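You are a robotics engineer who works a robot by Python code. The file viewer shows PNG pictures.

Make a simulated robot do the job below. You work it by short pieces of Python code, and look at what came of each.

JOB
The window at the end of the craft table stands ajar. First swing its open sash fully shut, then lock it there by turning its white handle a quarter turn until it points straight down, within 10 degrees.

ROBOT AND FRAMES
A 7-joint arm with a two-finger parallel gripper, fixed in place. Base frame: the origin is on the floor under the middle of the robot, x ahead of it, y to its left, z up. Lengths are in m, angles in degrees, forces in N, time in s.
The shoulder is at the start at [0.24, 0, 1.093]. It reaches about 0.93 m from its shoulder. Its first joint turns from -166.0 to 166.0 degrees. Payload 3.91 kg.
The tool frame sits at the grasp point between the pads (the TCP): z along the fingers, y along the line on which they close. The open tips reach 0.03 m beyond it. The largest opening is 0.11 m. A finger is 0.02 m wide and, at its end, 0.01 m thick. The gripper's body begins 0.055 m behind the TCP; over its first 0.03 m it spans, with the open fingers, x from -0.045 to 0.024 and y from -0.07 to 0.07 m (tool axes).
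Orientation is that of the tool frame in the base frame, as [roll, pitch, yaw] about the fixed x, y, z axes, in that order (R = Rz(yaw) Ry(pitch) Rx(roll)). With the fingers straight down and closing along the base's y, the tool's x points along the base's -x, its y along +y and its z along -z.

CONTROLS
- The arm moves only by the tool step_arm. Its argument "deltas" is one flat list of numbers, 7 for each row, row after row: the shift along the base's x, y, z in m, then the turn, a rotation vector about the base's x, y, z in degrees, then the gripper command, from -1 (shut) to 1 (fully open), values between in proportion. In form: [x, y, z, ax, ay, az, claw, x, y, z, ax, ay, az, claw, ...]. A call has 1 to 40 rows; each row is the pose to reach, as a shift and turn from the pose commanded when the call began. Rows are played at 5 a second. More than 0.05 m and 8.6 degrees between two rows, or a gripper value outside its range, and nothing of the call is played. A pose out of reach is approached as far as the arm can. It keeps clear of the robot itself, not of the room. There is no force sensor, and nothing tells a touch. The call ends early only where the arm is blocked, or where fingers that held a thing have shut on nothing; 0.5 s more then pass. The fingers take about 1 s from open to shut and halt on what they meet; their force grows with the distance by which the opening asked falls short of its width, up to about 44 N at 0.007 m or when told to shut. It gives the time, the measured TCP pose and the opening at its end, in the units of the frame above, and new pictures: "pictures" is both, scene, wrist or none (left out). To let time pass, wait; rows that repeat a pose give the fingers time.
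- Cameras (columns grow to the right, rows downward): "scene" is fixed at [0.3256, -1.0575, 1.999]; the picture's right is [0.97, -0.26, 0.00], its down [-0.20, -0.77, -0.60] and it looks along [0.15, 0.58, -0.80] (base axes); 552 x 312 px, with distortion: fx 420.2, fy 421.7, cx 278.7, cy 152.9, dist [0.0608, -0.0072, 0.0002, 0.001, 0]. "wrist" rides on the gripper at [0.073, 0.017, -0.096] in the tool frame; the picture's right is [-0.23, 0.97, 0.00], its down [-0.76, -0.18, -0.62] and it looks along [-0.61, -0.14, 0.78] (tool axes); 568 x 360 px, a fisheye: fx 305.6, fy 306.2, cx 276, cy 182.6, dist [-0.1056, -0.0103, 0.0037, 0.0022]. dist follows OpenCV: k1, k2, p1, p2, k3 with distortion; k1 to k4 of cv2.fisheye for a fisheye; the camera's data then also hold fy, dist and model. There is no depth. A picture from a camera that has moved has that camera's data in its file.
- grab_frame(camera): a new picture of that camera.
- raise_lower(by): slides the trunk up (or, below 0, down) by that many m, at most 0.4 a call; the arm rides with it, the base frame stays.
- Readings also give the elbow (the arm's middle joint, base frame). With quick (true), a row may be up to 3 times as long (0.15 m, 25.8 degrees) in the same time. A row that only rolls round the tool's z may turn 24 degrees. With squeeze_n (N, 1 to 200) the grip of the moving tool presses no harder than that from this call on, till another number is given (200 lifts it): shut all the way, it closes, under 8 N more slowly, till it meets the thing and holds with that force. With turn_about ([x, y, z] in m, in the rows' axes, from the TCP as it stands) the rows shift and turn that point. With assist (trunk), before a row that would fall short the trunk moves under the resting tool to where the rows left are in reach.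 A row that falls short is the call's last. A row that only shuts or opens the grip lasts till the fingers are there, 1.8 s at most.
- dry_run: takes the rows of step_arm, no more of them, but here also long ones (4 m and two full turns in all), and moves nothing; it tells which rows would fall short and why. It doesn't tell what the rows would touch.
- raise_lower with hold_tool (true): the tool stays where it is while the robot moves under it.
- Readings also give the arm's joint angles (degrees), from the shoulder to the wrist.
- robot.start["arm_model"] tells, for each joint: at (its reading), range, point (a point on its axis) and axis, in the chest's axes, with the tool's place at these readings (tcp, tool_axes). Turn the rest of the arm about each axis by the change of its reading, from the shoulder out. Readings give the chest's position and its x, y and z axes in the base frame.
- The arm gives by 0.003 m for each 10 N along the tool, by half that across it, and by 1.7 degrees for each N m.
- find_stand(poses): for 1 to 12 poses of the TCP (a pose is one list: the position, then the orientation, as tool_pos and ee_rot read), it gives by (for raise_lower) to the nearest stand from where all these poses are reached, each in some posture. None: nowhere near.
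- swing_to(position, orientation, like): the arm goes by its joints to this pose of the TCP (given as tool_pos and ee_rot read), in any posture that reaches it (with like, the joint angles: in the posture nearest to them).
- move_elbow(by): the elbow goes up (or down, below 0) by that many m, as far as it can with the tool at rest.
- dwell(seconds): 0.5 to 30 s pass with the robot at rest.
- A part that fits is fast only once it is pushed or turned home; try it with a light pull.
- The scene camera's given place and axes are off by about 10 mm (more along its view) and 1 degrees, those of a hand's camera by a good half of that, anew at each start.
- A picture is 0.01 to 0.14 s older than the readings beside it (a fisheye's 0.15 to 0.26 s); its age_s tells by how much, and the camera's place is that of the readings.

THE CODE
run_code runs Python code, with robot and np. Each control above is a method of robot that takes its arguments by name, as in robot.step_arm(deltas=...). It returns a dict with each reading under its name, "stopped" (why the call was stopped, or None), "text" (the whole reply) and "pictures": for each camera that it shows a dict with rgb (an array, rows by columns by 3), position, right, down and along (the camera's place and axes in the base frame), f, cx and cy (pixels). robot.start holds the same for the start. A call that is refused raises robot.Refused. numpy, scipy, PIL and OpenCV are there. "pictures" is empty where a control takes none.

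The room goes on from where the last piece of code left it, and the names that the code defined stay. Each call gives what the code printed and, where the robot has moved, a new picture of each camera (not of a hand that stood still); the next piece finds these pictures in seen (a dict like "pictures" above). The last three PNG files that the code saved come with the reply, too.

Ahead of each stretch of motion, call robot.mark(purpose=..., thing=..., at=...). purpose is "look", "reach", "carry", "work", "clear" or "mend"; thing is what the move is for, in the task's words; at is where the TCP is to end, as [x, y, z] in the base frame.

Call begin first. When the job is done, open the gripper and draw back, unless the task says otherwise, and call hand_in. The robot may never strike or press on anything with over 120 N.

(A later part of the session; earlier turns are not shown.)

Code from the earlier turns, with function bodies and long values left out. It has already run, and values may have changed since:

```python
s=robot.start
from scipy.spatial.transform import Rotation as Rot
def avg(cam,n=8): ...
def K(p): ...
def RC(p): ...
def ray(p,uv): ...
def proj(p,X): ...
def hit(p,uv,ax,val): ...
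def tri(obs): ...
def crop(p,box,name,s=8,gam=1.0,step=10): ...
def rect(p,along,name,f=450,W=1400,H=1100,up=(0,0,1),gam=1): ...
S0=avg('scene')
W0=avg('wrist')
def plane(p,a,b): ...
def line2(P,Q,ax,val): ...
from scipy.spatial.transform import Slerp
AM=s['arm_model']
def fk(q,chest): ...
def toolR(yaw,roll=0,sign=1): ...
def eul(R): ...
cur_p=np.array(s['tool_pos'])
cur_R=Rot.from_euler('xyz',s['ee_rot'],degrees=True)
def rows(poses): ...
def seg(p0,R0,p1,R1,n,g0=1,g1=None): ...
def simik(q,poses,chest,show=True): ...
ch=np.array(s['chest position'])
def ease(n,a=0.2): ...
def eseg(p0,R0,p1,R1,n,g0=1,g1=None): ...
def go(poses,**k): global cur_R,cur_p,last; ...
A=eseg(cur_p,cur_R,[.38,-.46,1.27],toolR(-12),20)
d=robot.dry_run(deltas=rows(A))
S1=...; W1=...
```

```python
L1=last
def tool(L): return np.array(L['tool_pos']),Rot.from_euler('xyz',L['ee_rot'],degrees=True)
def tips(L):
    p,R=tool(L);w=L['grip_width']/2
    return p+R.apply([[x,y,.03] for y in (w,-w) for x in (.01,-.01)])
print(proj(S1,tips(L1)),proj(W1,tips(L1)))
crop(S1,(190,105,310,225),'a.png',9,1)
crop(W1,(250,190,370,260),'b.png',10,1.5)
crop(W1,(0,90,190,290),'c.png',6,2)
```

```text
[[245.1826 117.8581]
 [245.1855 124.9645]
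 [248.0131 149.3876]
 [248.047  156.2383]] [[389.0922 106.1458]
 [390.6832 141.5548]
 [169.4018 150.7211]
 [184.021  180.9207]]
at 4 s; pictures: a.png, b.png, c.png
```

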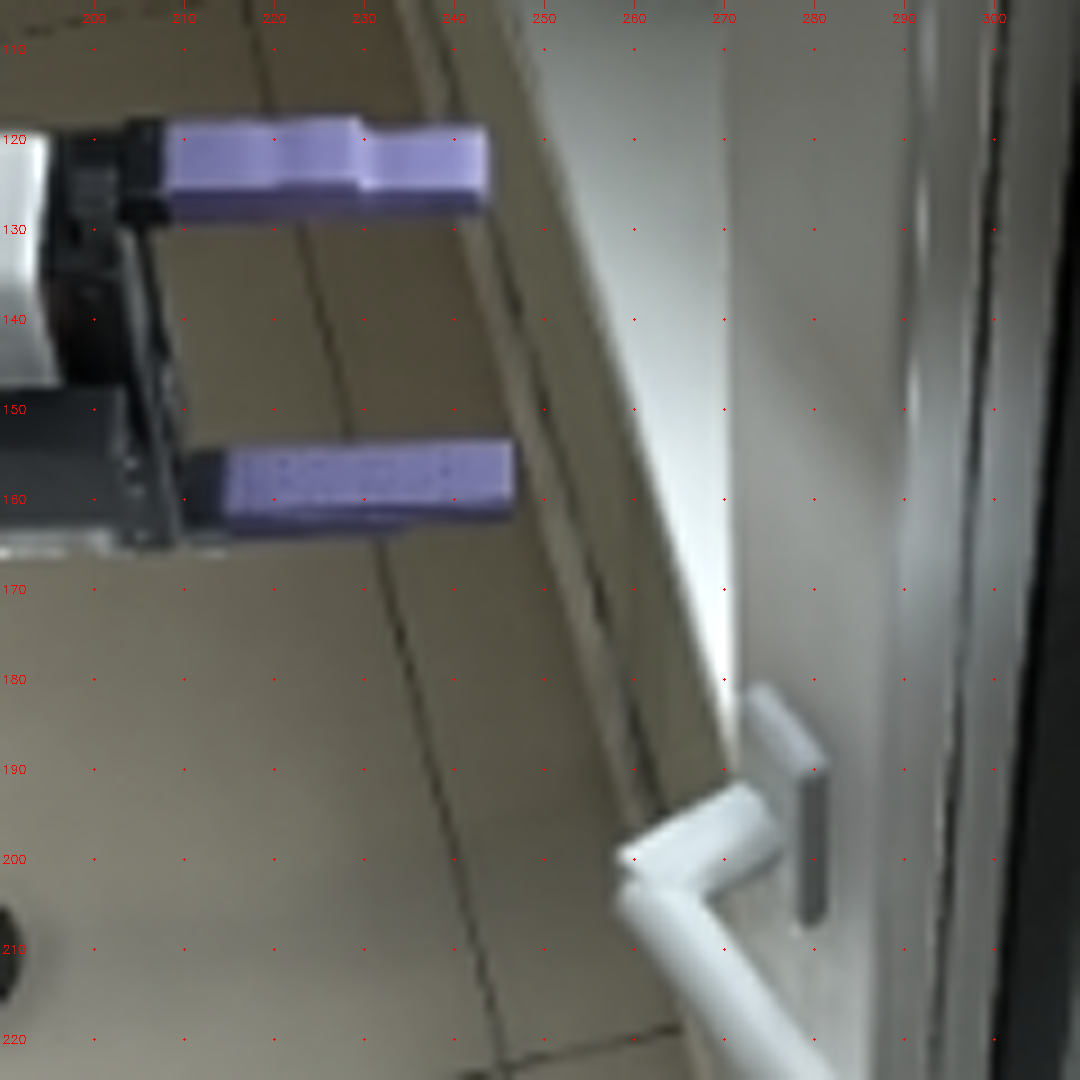

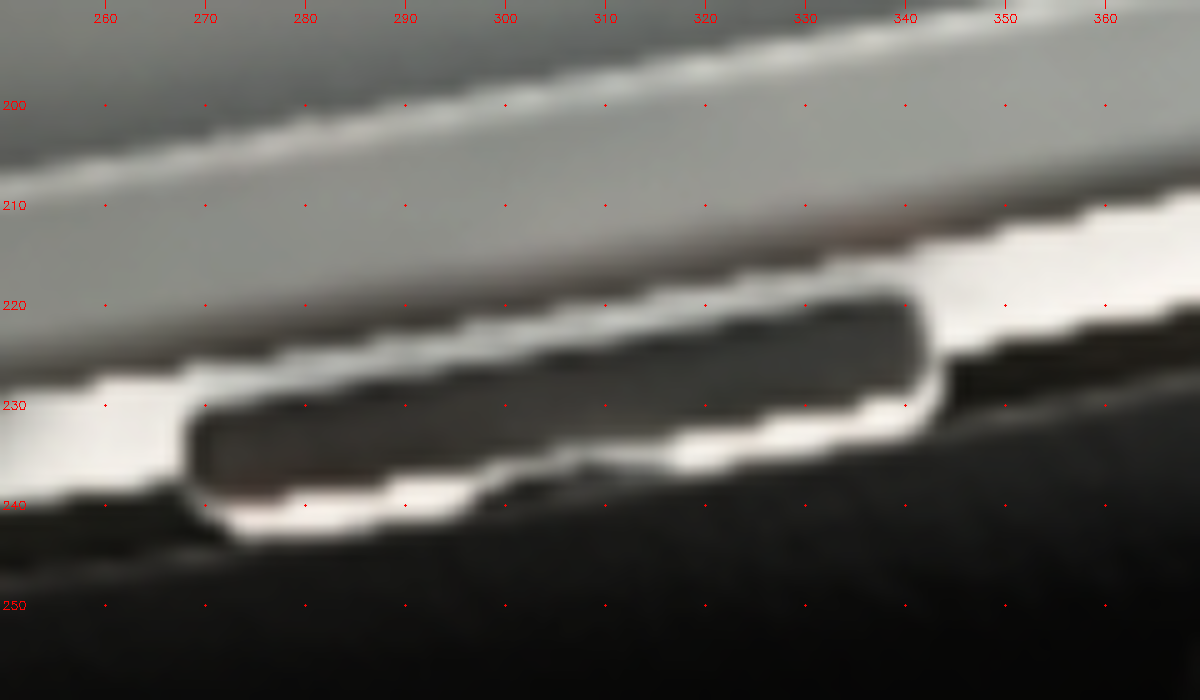

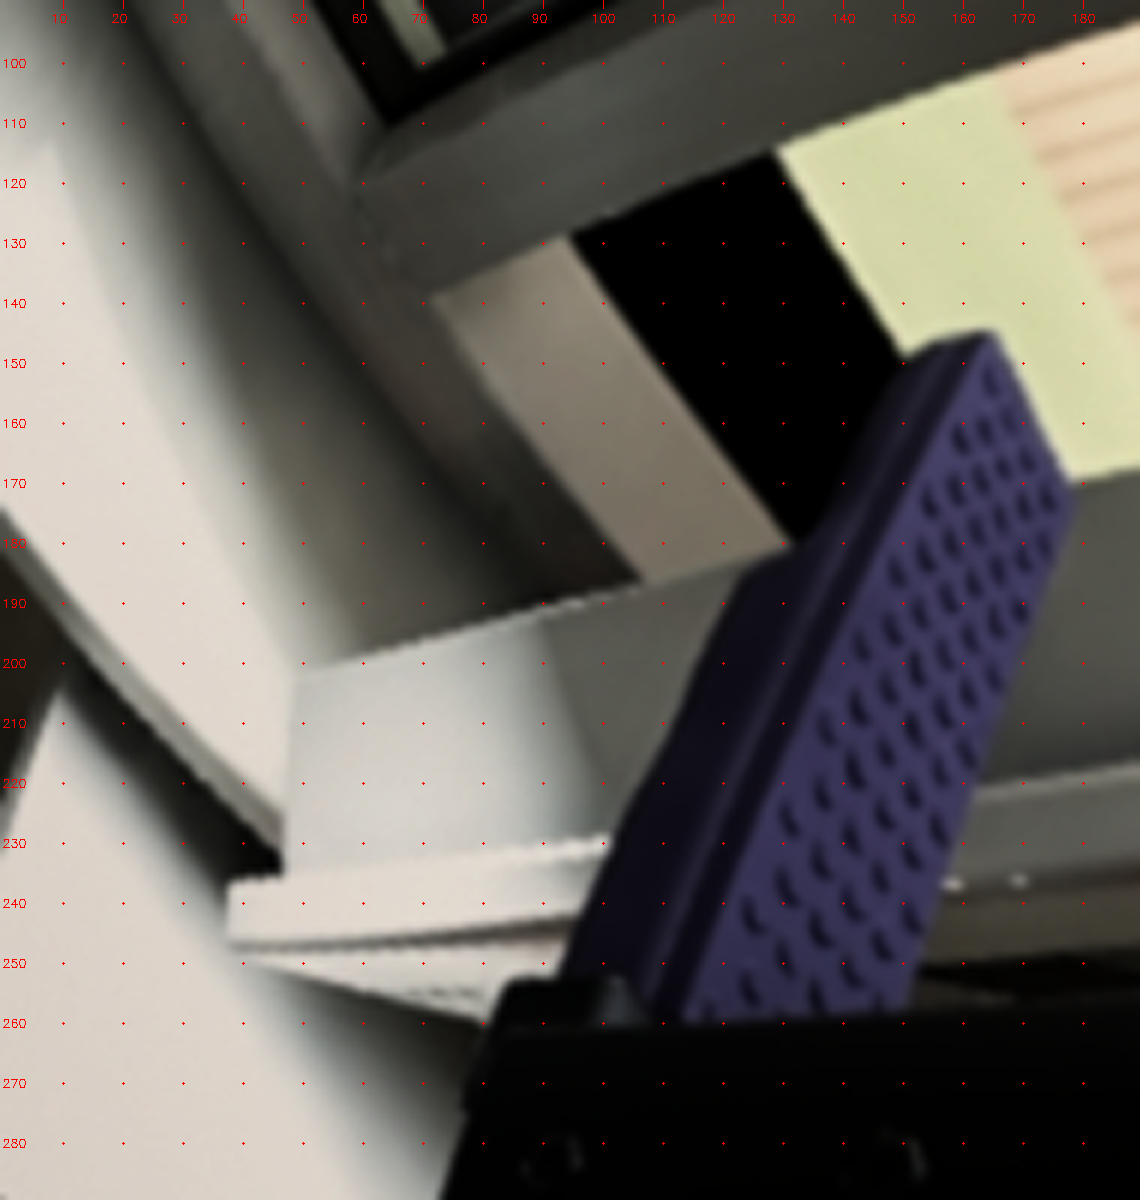

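```python
from scipy.optimize import least_squares
def adj(p,x):
    v=x[:6] if p['model']=='radial' else x[6:12]
    R=RC(p);q=dict(p);q['position']=p['position']+R@v[:3];R2=R@Rot.from_rotvec(v[3:]).as_matrix()
    q['right'],q['down'],q['along']=R2.T;return q
known=[(S1,tips(L1),[(243.7,121.3),(243.7,128.2),(246.5,153.3),(246.6,160)]),(W1,tips(L1),[(387,98.5),(388,133),(165,144.5),(179,170.5)])]
feat={'rosetop':[(S1,(273.5,181.5)),(W1,(342,223))],'neck':[(S1,(274,195.5)),(W1,(307,238))],
'sc1':[(W0,(18,111)),(W1,(37.5,247))],'sc2':[(W0,(27.5,136)),(W1,(48.5,201.5))],'sc3':[(W0,(18.5,122)),(W1,(47,235))],
'glass':[(W0,(68,183.5)),(W1,(65,110.5))],'mull':[(W0,(48.5,179.5)),(W1,(71,138.5))],'sill':[(S0,(262,101.5)),(W0,(312,45))]}
def BA():
    names=list(feat);x0=np.r_[np.zeros(12),np.concatenate([tri(feat[n])[0] for n in names])]
    def f(x):
        r=list(x[:12]/np.array([.007,.007,.012]+[.012]*3+[.004,.004,.006]+[.007]*3))
        for p,X,uv in known:r+=list(((proj(adj(p,x),X)-uv)/(0.6 if p['model']=='radial' else 3)).ravel())
        for i,n in enumerate(names):
            for p,uv in feat[n]:r+=list((proj(adj(p,x),x[12+3*i:15+3*i])[0]-uv)/1.)
        return np.array(r)
    o=least_squares(f,x0,x_scale=.01);print(o.cost,o.x[:12])
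    P={n:o.x[12+3*i:15+3*i] for i,n in enumerate(names)}
    for n in P:print(n,P[n])
    return o.x[:12],P
cx_,P=BA()
Sa=adj(S1,cx_);z=P['neck'][2]
a=hit(Sa,(262.5,203),2,z);b=hit(Sa,(298,248),2,z);print(a,b,np.linalg.norm(a-b),np.degrees(np.arctan2(*(b-a)[:2]*[1,-1])))
a=hit(Sa,(296.5,263),2,.95);b=hit(Sa,(331,311),2,.95);print(a,b,np.degrees(np.arctan2(*(b-a)[:2]*[1,-1])))
print('keeper',hit(adj(W1,cx_),(282,72),0,P['mull'][0]+.01))
```

```text
3.2923366453388287 [-0.0001 -0.0002  0.0037  0.0083  0.0032  0.0017  0.0017  0.0036  0.0019
 -0.0001  0.001  -0.    ]
rosetop [ 0.437  -0.6066  1.3015]
neck [ 0.4346 -0.6182  1.2681]
sc1 [ 0.4399 -0.5894  0.8717]
sc2 [ 0.5144 -0.5755  0.8847]
sc3 [ 0.4668 -0.5983  0.8787]
glass [ 0.6758 -0.517   0.8815]
mull [ 0.6362 -0.5584  0.8984]
sill [0.5622 0.0635 0.8326]
[ 0.4083 -0.629   1.2681] [ 0.4493 -0.7392  1.2681] 0.11763779935659488 20.39210939119962
[ 0.4873 -0.64    0.95  ] [ 0.5335 -0.7768  0.95  ] 18.65531775767103
keeper [ 0.6462 -0.5694  1.2682]
at 4 s; pictures: none, as the robot has not moved
```

```python
J0=np.array([.4083,-.629,1.268]);th0=19.7
u0=np.array([np.sin(np.radians(th0)),-np.cos(np.radians(th0)),0]);H=np.array([.62,-1.095,1.268])
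def arc(p,R,c,axis,angs,g):
    o=[]
    for a in angs:
        Q=Rot.from_rotvec(np.array(axis,float)*np.radians(a));o.append((c+Q.apply(p-c),Q*R,g))
    return o
for r in (.05,.06,.07):
  for yaw in (-6,-3,0,4):
    R=toolR(yaw);G=J0+r*u0-.006*R.apply([0,0,1]);Pg=G-.055*R.apply([0,0,1])
    A=eseg(cur_p,cur_R,Pg,R,9)+seg(Pg,R,G,R,3)
    q=simik(last['joint angles'],A,ch,False)
    A+=arc(G,R,H,[0,0,1],-th0*np.arange(1,7)/6,-1)
    Jc=arc(J0,R,H,[0,0,1],[-th0],0)[0][0]
    A+=arc(A[-1][0],A[-1][1],Jc,[1,0,0],92*np.arange(1,13)/12,-1)
    print(r,yaw,G,q.round(),robot.dry_run(deltas=rows(A))['text'])
print(Jc)
```

```text
0.05 -6 [ 0.4192 -0.6754  1.268 ] [  99.   80.  -15.   52.  -78.   80. -139.] every row is in reach
0.05 -3 [ 0.4192 -0.6758  1.268 ] [  98.   82.  -15.   47.  -76.   83. -142.] every row is in reach
0.05 0 [ 0.4192 -0.6761  1.268 ] [  98.   85.  -15.   41.  -74.   87. -146.] every row is in reach
0.05 4 [ 0.4192 -0.6765  1.268 ] [  96.   89.  -15.   31.  -72.   91. -151.] every row is in reach
0.06 -6 [ 0.4226 -0.6849  1.268 ] [  98.   82.  -15.   48.  -78.   80. -142.] every row is in reach
0.06 -3 [ 0.4225 -0.6852  1.268 ] [  97.   84.  -15.   42.  -76.   84. -145.] every row is in reach
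0.06 0 [ 0.4225 -0.6855  1.268 ] [  97.   87.  -15.   35.  -74.   87. -149.] every row is in reach
0.06 4 [ 0.4225 -0.6859  1.268 ] [  94.   95.  -14.   18.  -73.   93. -157.] would fall short: row 9, 10 (row 9: the arm is stretched; short by 0.006 m and 0.0 degrees; another posture of the arm reaches the last pose; with assist the robot looks for a place from which the rows are in reach)
0.07 -6 [ 0.4259 -0.6943  1.268 ] [  97.   84.  -15.   43.  -78.   81. -144.] every row is in reach
0.07 -3 [ 0.4259 -0.6946  1.268 ] [  96.   87.  -15.   36.  -76.   84. -148.] every row is in reach
0.07 0 [ 0.4259 -0.6949  1.268 ] [  95.   91.  -15.   27.  -74.   88. -153.] every row is in reach
0.07 4 [ 0.4259 -0.6953  1.268 ] [  93.   97.  -13.   15.  -75.   93. -159.] would fall short: row 8, 9, 10, 11, 12 (row 8: the arm is stretched; short by 0.003 m and 0.0 degrees; another posture of the arm reaches the last pose; with assist the robot looks for a place from which the rows are in reach)
[ 0.5778 -0.5849  1.268 ]
at 4 s; pictures: scene, wrist
```

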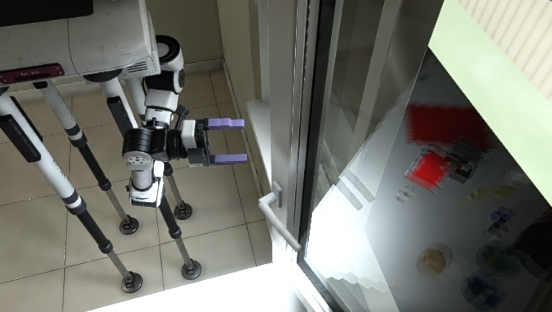

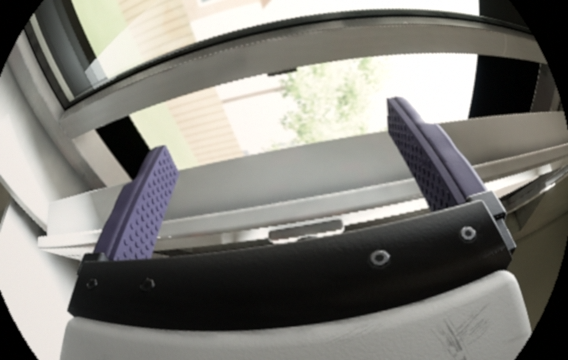

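```python
R=toolR(-1);G=J0+.06*u0-.006*R.apply([0,0,1]);Pg=G-.05*R.apply([0,0,1])+[0,.004,0]
robot.mark(purpose='reach',thing='white window handle',at=[float(v) for v in G])
L2=go(eseg(cur_p,cur_R,Pg,R,10,1,.2))
S2=avg('scene');W2=avg('wrist')
R2=rect(adj(W2,cx_),(1,-0.5,0),'b.png',f=700)
crop(S2,(220,170,330,280),'a.png',9,1)
print(proj(adj(S2,cx_),tips(L2)))
```

```text
clock: 6.9
tool_pos: [0.3714, -0.6794, 1.2691]
ee_rot: [89.9, 0.2, 88.6]
grip_width: 0.0669
joint angles: [101.0, 85.4, -14.1, 39.4, -73.6, 89.1, -146.7]
elbow: [0.1794, -0.3565, 1.1002]
joints allow a turn about the tool's z of: [320.0, -20.0]
trunk travel left (down, up): [-0.608, 0.074]
chest position: [0.1408, -0.0002, 1.0932]
chest axes: [[1.0, 0.0, -0.0001], [0.0, 1.0, 0.0], [0.0001, 0.0, 1.0]]
cmd [ 0.3725 -0.6805  1.268 ] err [-0.0011  0.0011  0.0011] [-0.2021 -0.0958 -0.3998]
[[263.6887 212.7011]
 [266.0112 222.0055]
 [264.662  229.5173]
 [266.8518 238.4906]]
at 7 s; pictures: scene, wrist, b.png, a.png
```

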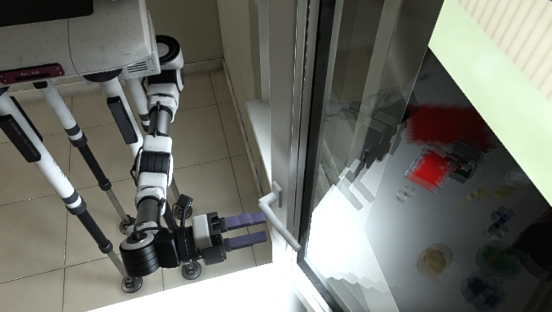

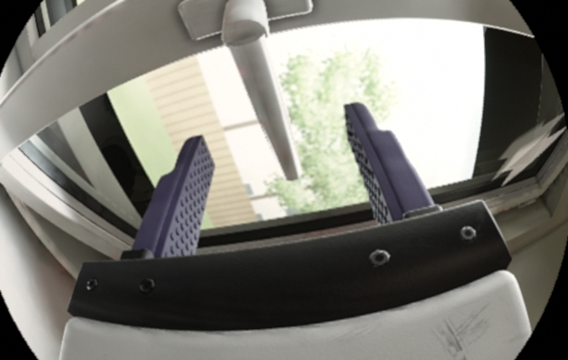

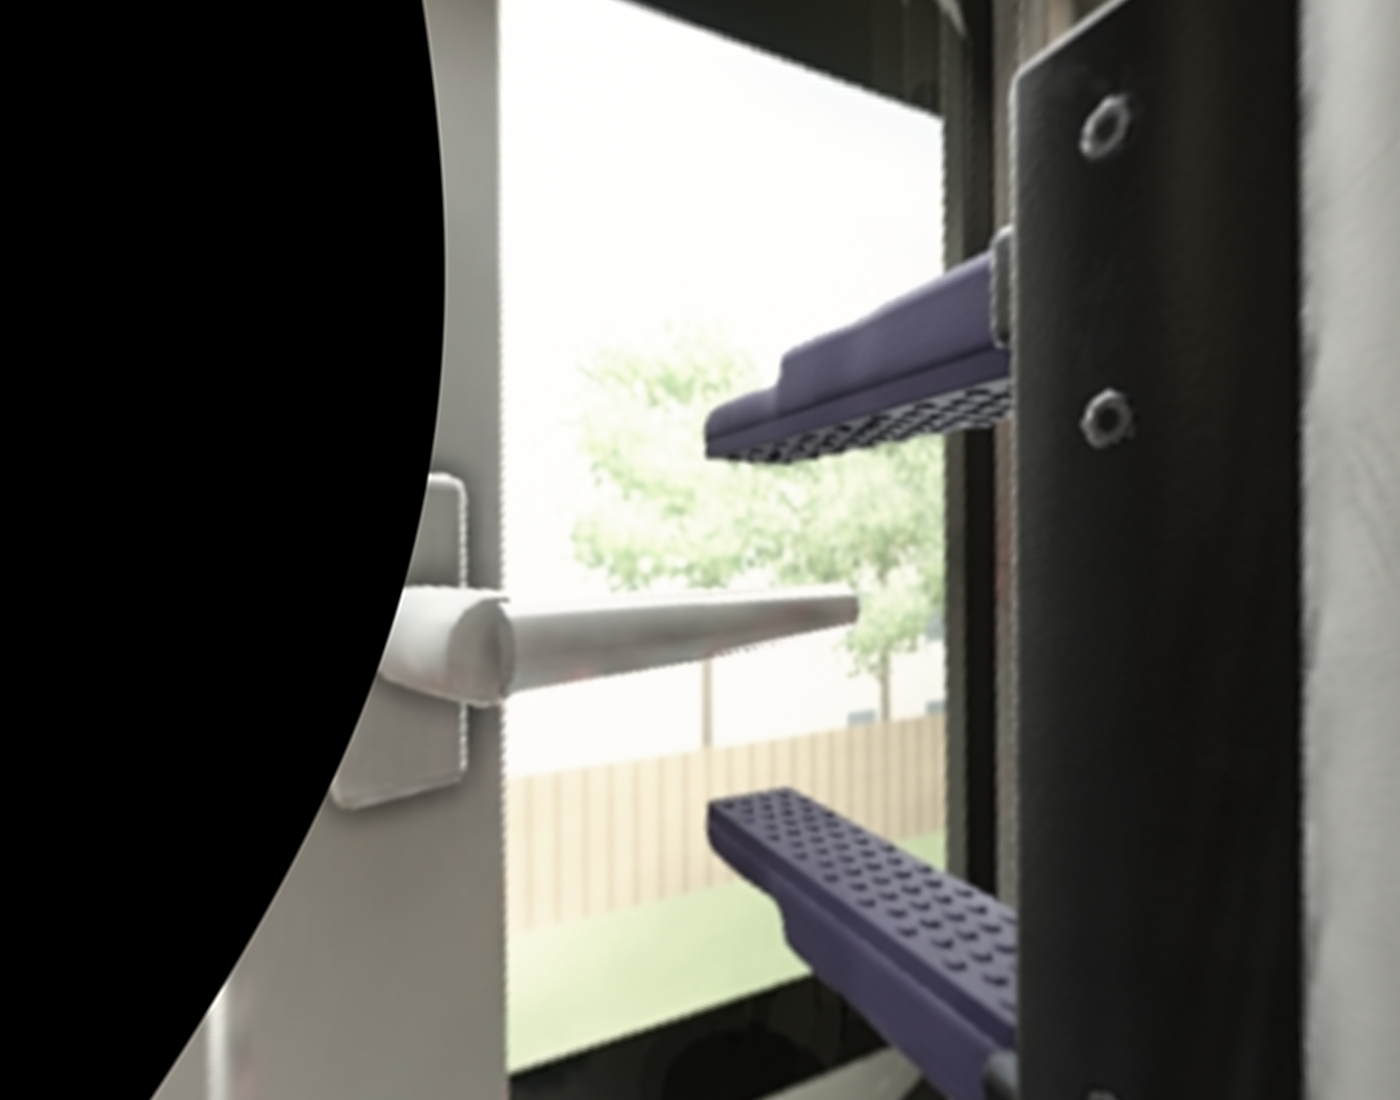

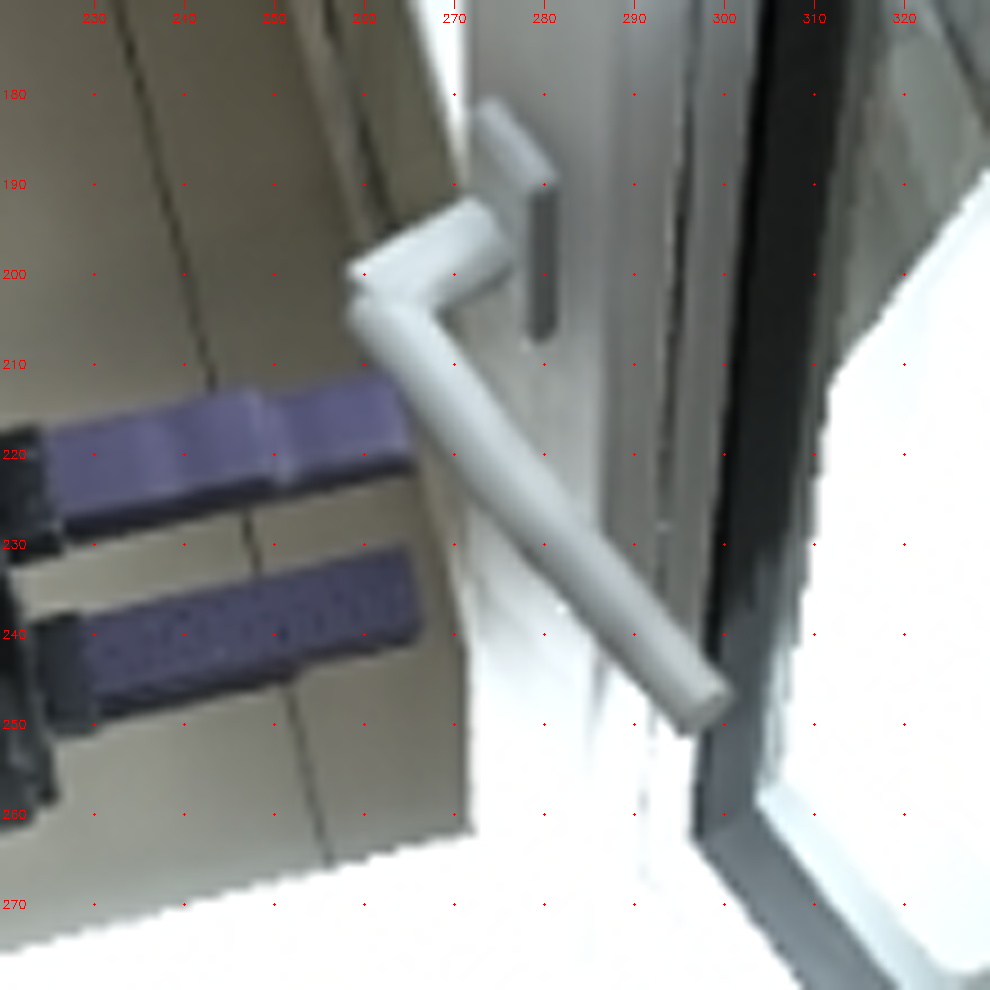

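```python
def back(Rr,p,uv): return proj(p,Rr['position']+ray(Rr,uv))[0]
Wa=adj(W2,cx_)
known.append((S2,tips(L2)[1:],[(265.8,222),(264.6,230),(266.5,238.7)]))
known.append((W2,tips(L2),[back(R2,Wa,u) for u in [(706,457),(783,462),(709,802),(788,788)]]))
feat['end']=[(S2,(298,248.3)),(W2,back(R2,Wa,(848,608)))]
feat['rosetopR']=[(S2,(278.3,190.5)),(W2,back(R2,Wa,(465,477)))]
feat['rosebotR']=[(S2,(278.5,207.5)),(W2,back(R2,Wa,(465,778)))]
feat['junc']=[(S2,(261.5,202.5)),(W2,back(R2,Wa,(492,650)))]
cx_,P=BA()
a,b=P['junc'],P['end'];print(np.degrees(np.arctan2(*(b-a)[:2]*[1,-1])))
Wa=adj(W2,cx_)
n=np.array([np.cos(np.radians(19.5)),np.sin(np.radians(19.5)),0])
for uv in [(945,600),(965,600),(995,600),(1015,600)]:
    d=ray(R2,uv);print(uv,[Wa['position']+d*((P['neck']+o*n-Wa['position'])@n)/(d@n) for o in (.01,.035)])
crop(W2,(400,0,568,260),'a.png',5,.7,20)
crop(W2,(0,0,200,300),'c.png',4,1,20)
R2b=rect(Wa,(0.8,-1,0),'b.png',f=300,H=1400,W=900,gam=.7)
```

```text
10.345906066906023 [ 0.0013  0.0007  0.0033  0.0091  0.0019  0.0023  0.0014  0.0025  0.0013
 -0.0008 -0.0004  0.0002]
rosetop [ 0.4378 -0.6062  1.3011]
neck [ 0.4353 -0.6179  1.2676]
sc1 [ 0.4384 -0.5855  0.8753]
sc2 [ 0.5123 -0.5718  0.8881]
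sc3 [ 0.4651 -0.5943  0.8823]
glass [ 0.6727 -0.5142  0.8846]
mull [ 0.6332 -0.5551  0.9015]
sill [0.5608 0.0628 0.8341]
end [ 0.4473 -0.7425  1.268 ]
rosetopR [ 0.4409 -0.6305  1.302 ]
rosebotR [ 0.4411 -0.6304  1.2345]
junc [ 0.4061 -0.6302  1.2678]
20.148850539924766
(945, 600) [array([ 0.5371, -0.8753,  1.2606]), array([ 0.5788, -0.9183,  1.2566])]
(965, 600) [array([ 0.545 , -0.8978,  1.2594]), array([ 0.5881, -0.9445,  1.2551])]
(995, 600) [array([ 0.5586, -0.9361,  1.2573]), array([ 0.6038, -0.9889,  1.2527])]
(1015, 600) [array([ 0.5689, -0.9651,  1.2557]), array([ 0.6157, -1.0226,  1.2509])]
at 7 s; pictures: a.png, c.png, b.png
```

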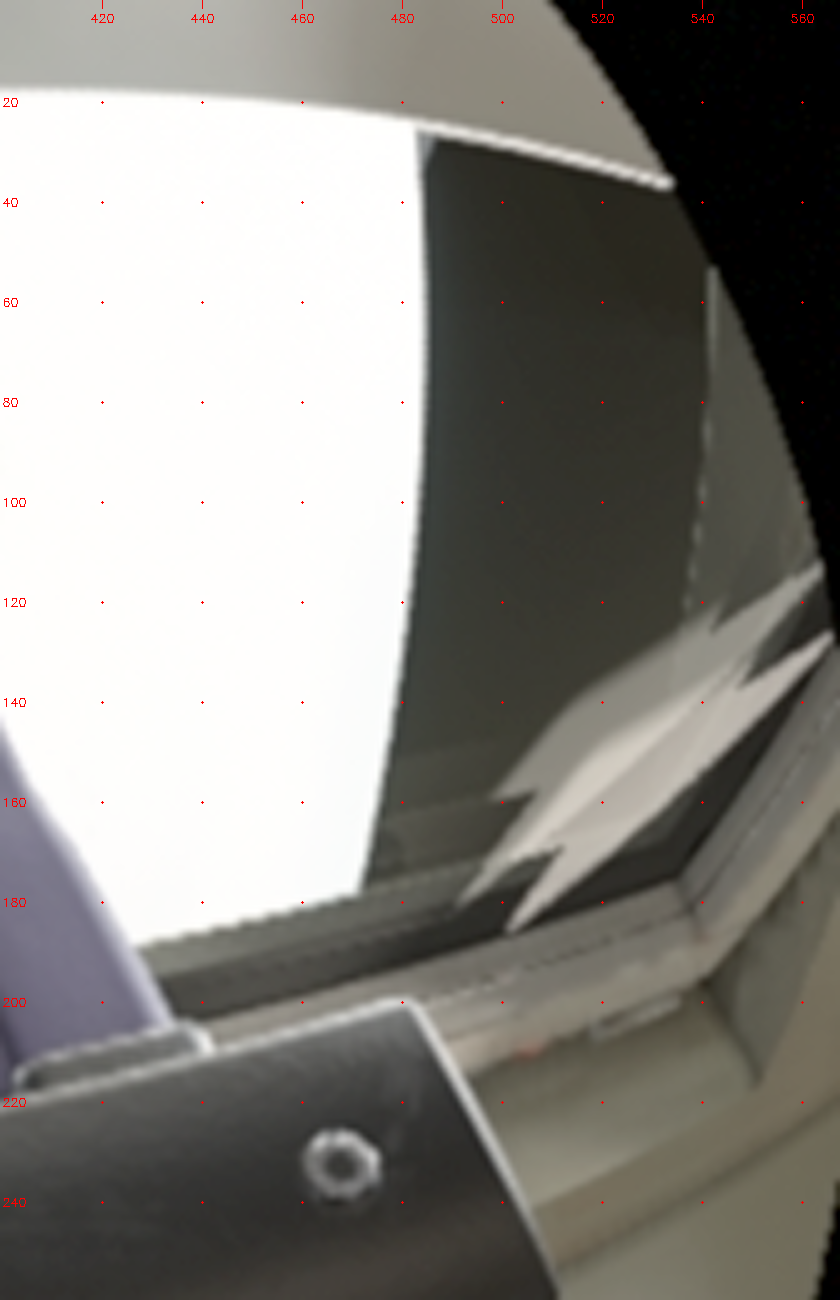

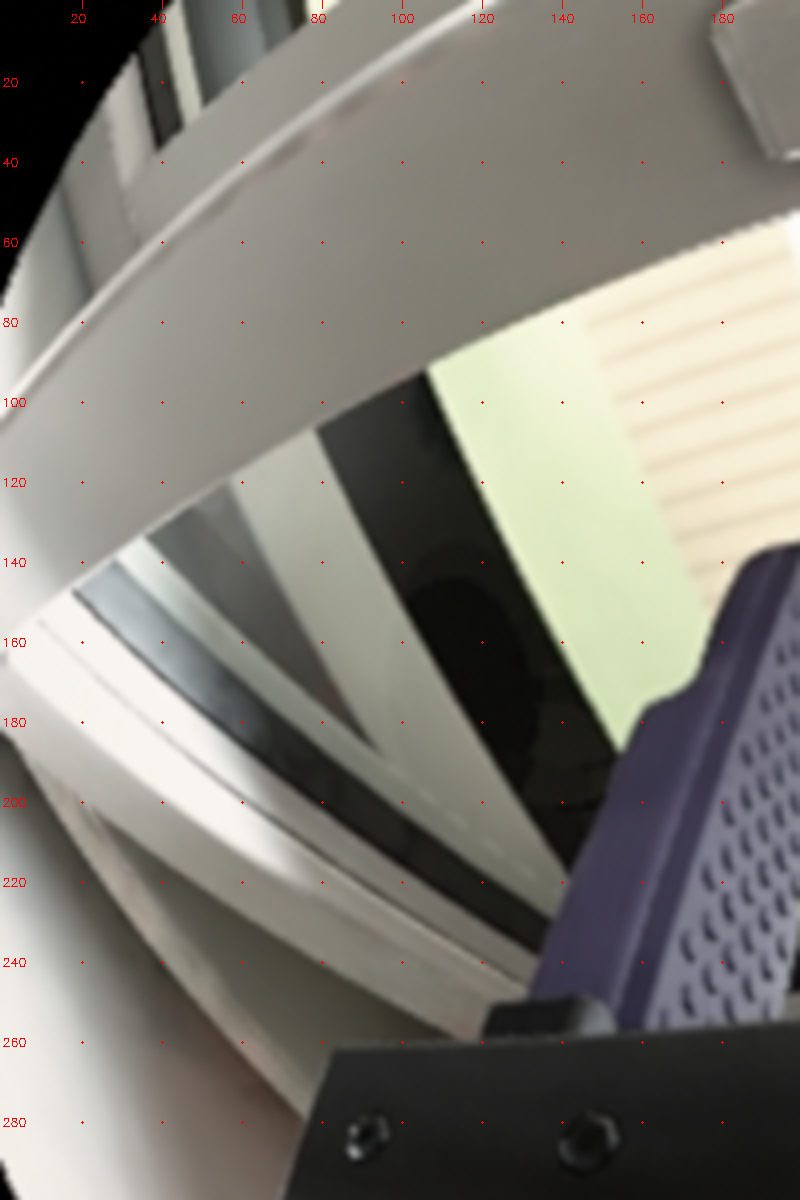

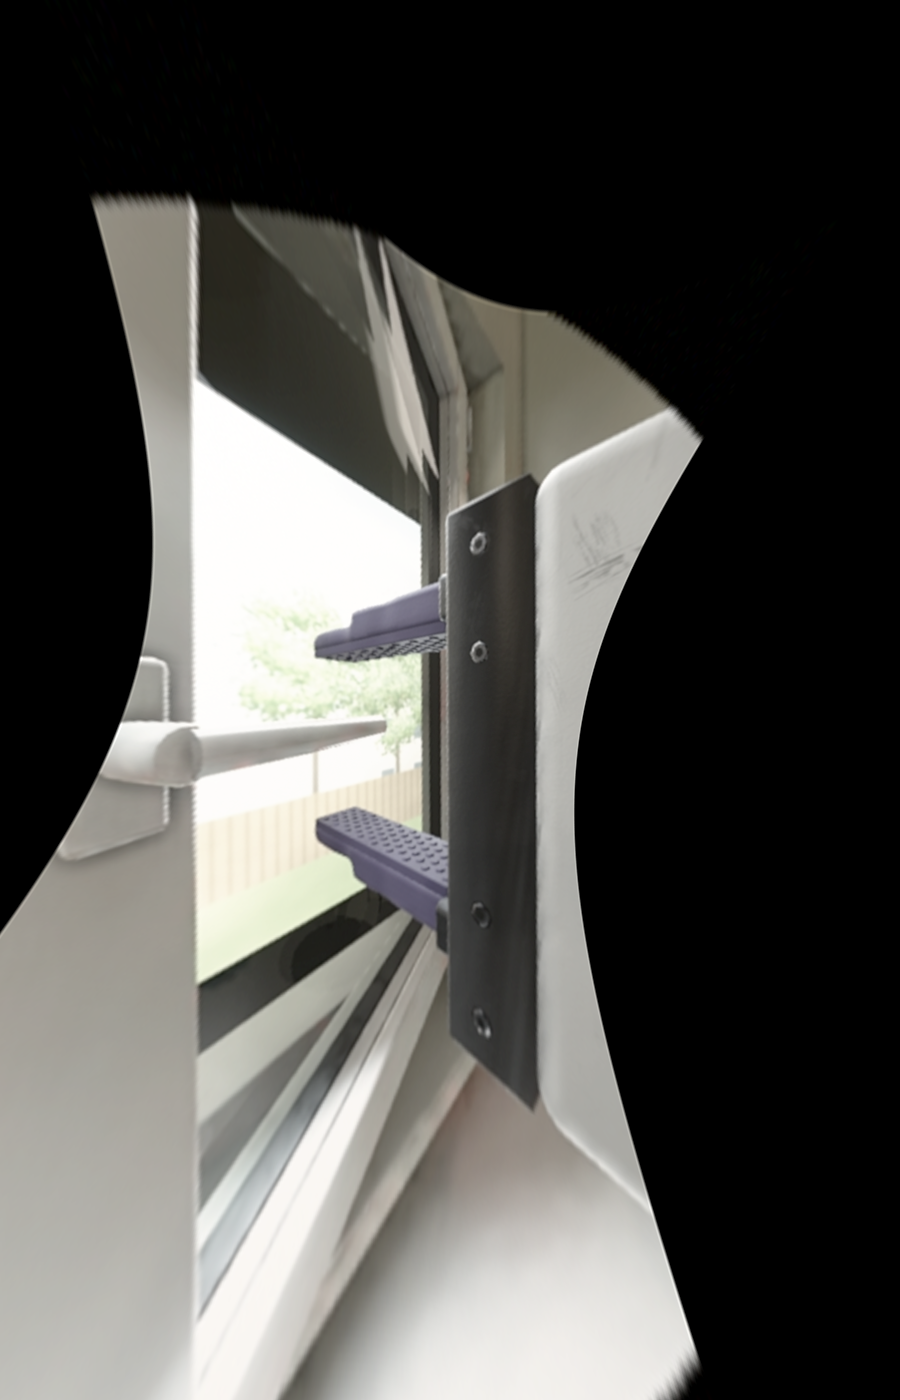

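```python
for x in (.605,.615,.625):print('hinge',hit(Wa,(527,203),0,x))
def ang(p,a,b,z=.9):
    a=hit(p,a,2,z);b=hit(p,b,2,z);return np.degrees(np.arctan2(*(b-a)[:2]*[1,-1]))
print('sash',ang(Wa,(18,148),(134,238)),ang(adj(S2,cx_),(296.5,263),(331,311)),'frame',ang(Wa,(78,106.5),(141,219)),ang(adj(W0,cx_),(318,9),(66,98)),ang(adj(W1,cx_),(71,138.5),(107,186)))
J0=np.array([.407,-.630,1.268]);th0=19.7
R=toolR(-1);G=J0+.06*u0-.005*R.apply([0,0,1])
robot.mark(purpose='reach',thing='white window handle',at=[float(v) for v in G])
L3=go(eseg(cur_p,cur_R,G,R,5,.2,-.1)+[(G,R,-1)],squeeze_n=35)
S3=avg('scene');W3=avg('wrist')
crop(S3,(220,170,330,280),'a.png',9,1)
crop(W3,(0,0,568,360),'b.png',3,1,40)
```

```text
hinge [ 0.605  -1.0766  1.801 ]
hinge [ 0.615  -1.0909  1.8167]
hinge [ 0.625  -1.1052  1.8324]
sash 20.413605482365515 18.647355046500135 frame -0.3688868037596032 -0.4830307828343873 -1.2851634751585008
clock: 10.4
tool_pos: [0.4208, -0.6873, 1.2682]
ee_rot: [89.9, 0.1, 88.7]
grip_width: 0.0167
joint angles: [97.0, 86.4, -15.5, 37.4, -74.4, 85.5, -147.7]
elbow: [0.2073, -0.3612, 1.102]
joints allow a turn about the tool's z of: [320.0, -20.0]
trunk travel left (down, up): [-0.608, 0.074]
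chest position: [0.141, -0.0005, 1.0931]
chest axes: [[1.0, 0.0, -0.0004], [0.0, 1.0, 0.0004], [0.0004, -0.0004, 1.0]]
cmd [ 0.4222 -0.6864  1.268 ] err [-0.0014 -0.0009  0.0002] [-0.102  -0.098  -0.2999]
at 10 s; pictures: scene, wrist, a.png, b.png
```

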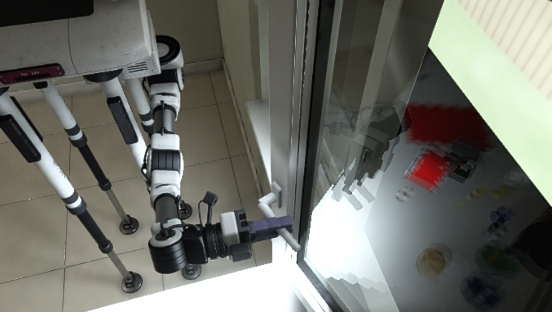

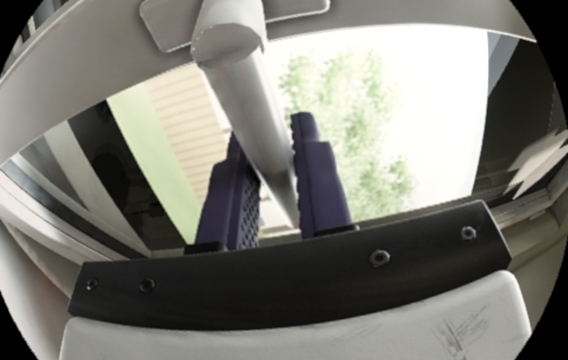

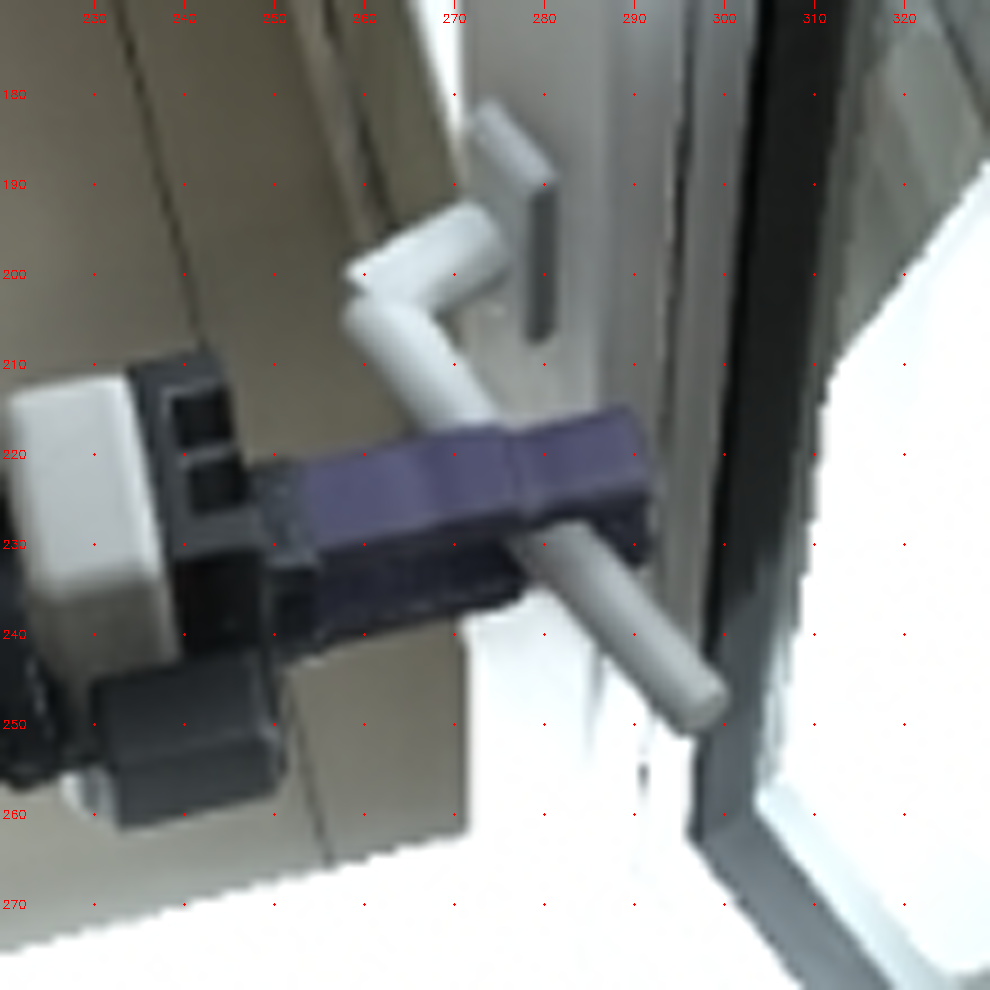

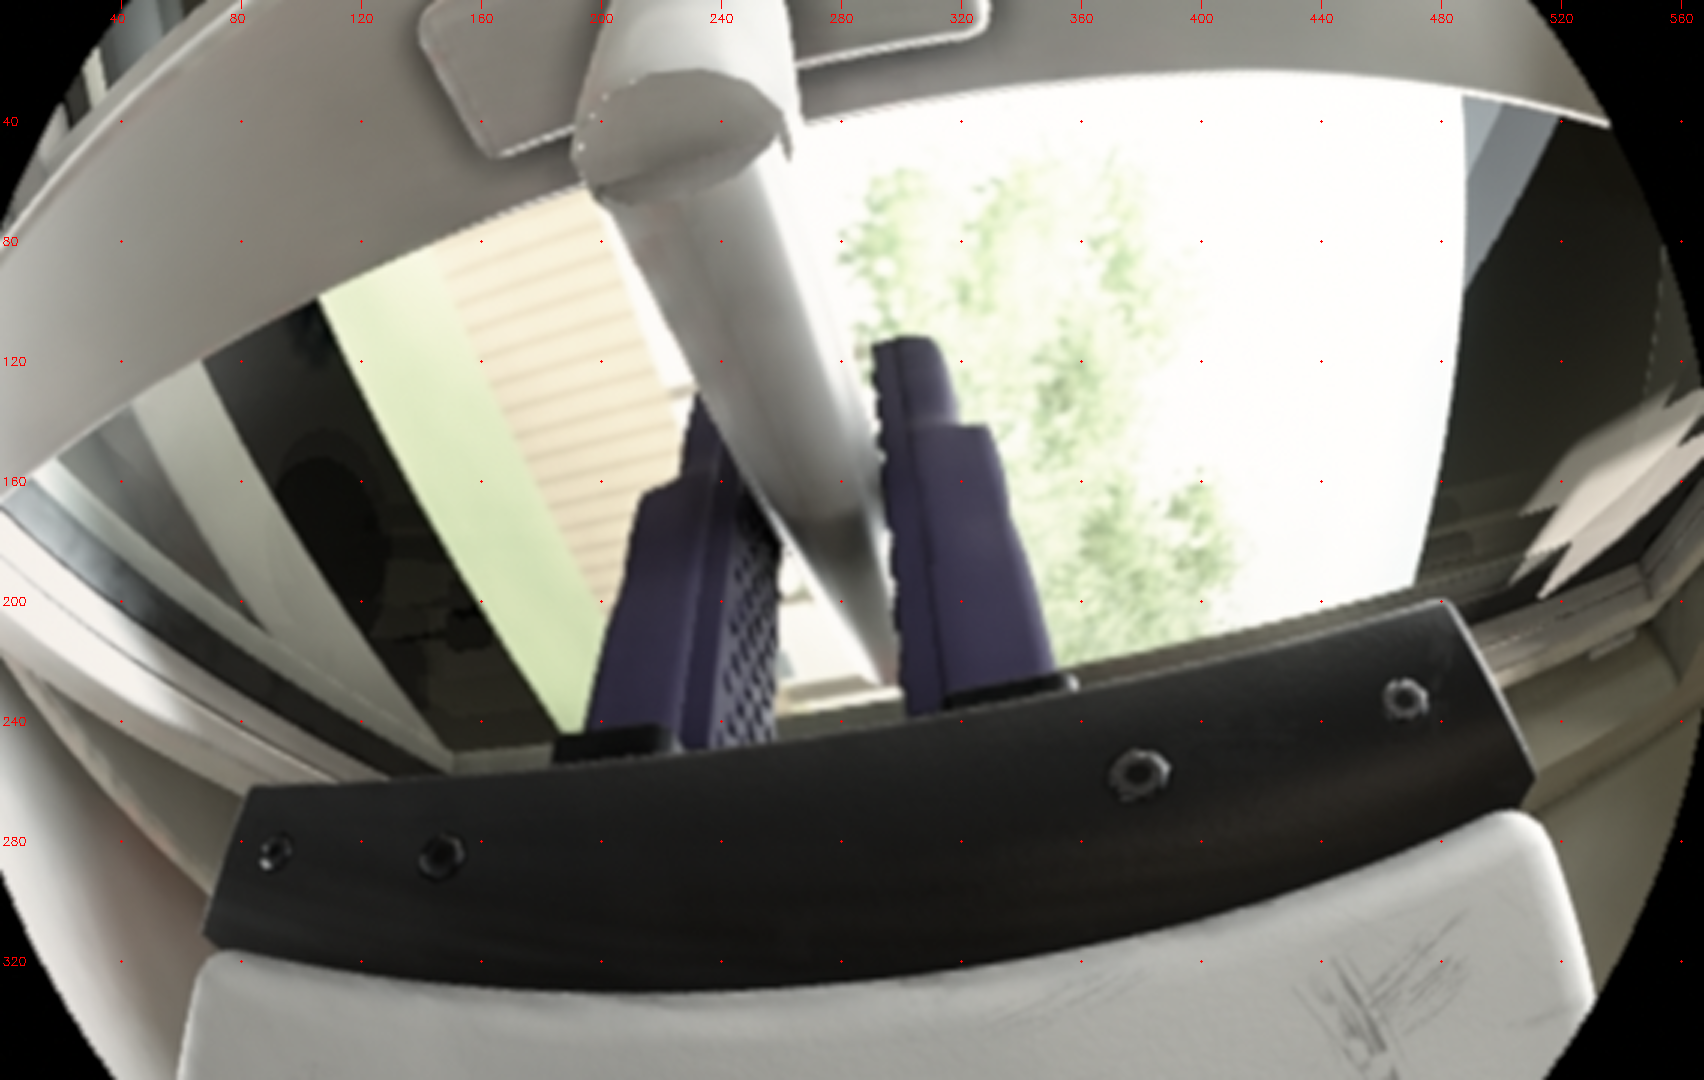

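```python
H=np.array([.615,-1.09,1.268]);G0,RG=cur_p.copy(),cur_R
sw=18.3
A=arc(G0,RG,H,[0,0,1],-sw*ease(14,.25),-1)
robot.mark(purpose='work',thing='open sash of the window',at=[float(v) for v in arc(G0,RG,H,[0,0,1],[-20],-1)[0][0]])
L4=go(A)
S4=avg('scene');W4=avg('wrist')
crop(S4,(270,0,552,312),'a.png',4,1,20)
crop(W4,(0,0,568,360),'b.png',3,1,40)
```

```text
clock: 13.5
tool_pos: [0.557, -0.6447, 1.2679]
ee_rot: [90.3, 0.0, 70.6]
grip_width: 0.0167
joint angles: [94.0, 73.0, -26.2, 74.5, -97.7, 57.1, -116.6]
elbow: [0.2321, -0.3524, 1.0192]
joints allow a turn about the tool's z of: [290.0, -50.0]
trunk travel left (down, up): [-0.608, 0.074]
chest position: [0.141, -0.0004, 1.0925]
chest axes: [[1.0, 0.0, -0.0004], [0.0, 1.0, 0.0003], [0.0004, -0.0003, 1.0]]
cmd [ 0.5587 -0.6463  1.268 ] err [-0.0017  0.0016 -0.0001] [ 0.0994  0.2831 -0.1   ]
at 14 s; pictures: scene, wrist, a.png, b.png
```

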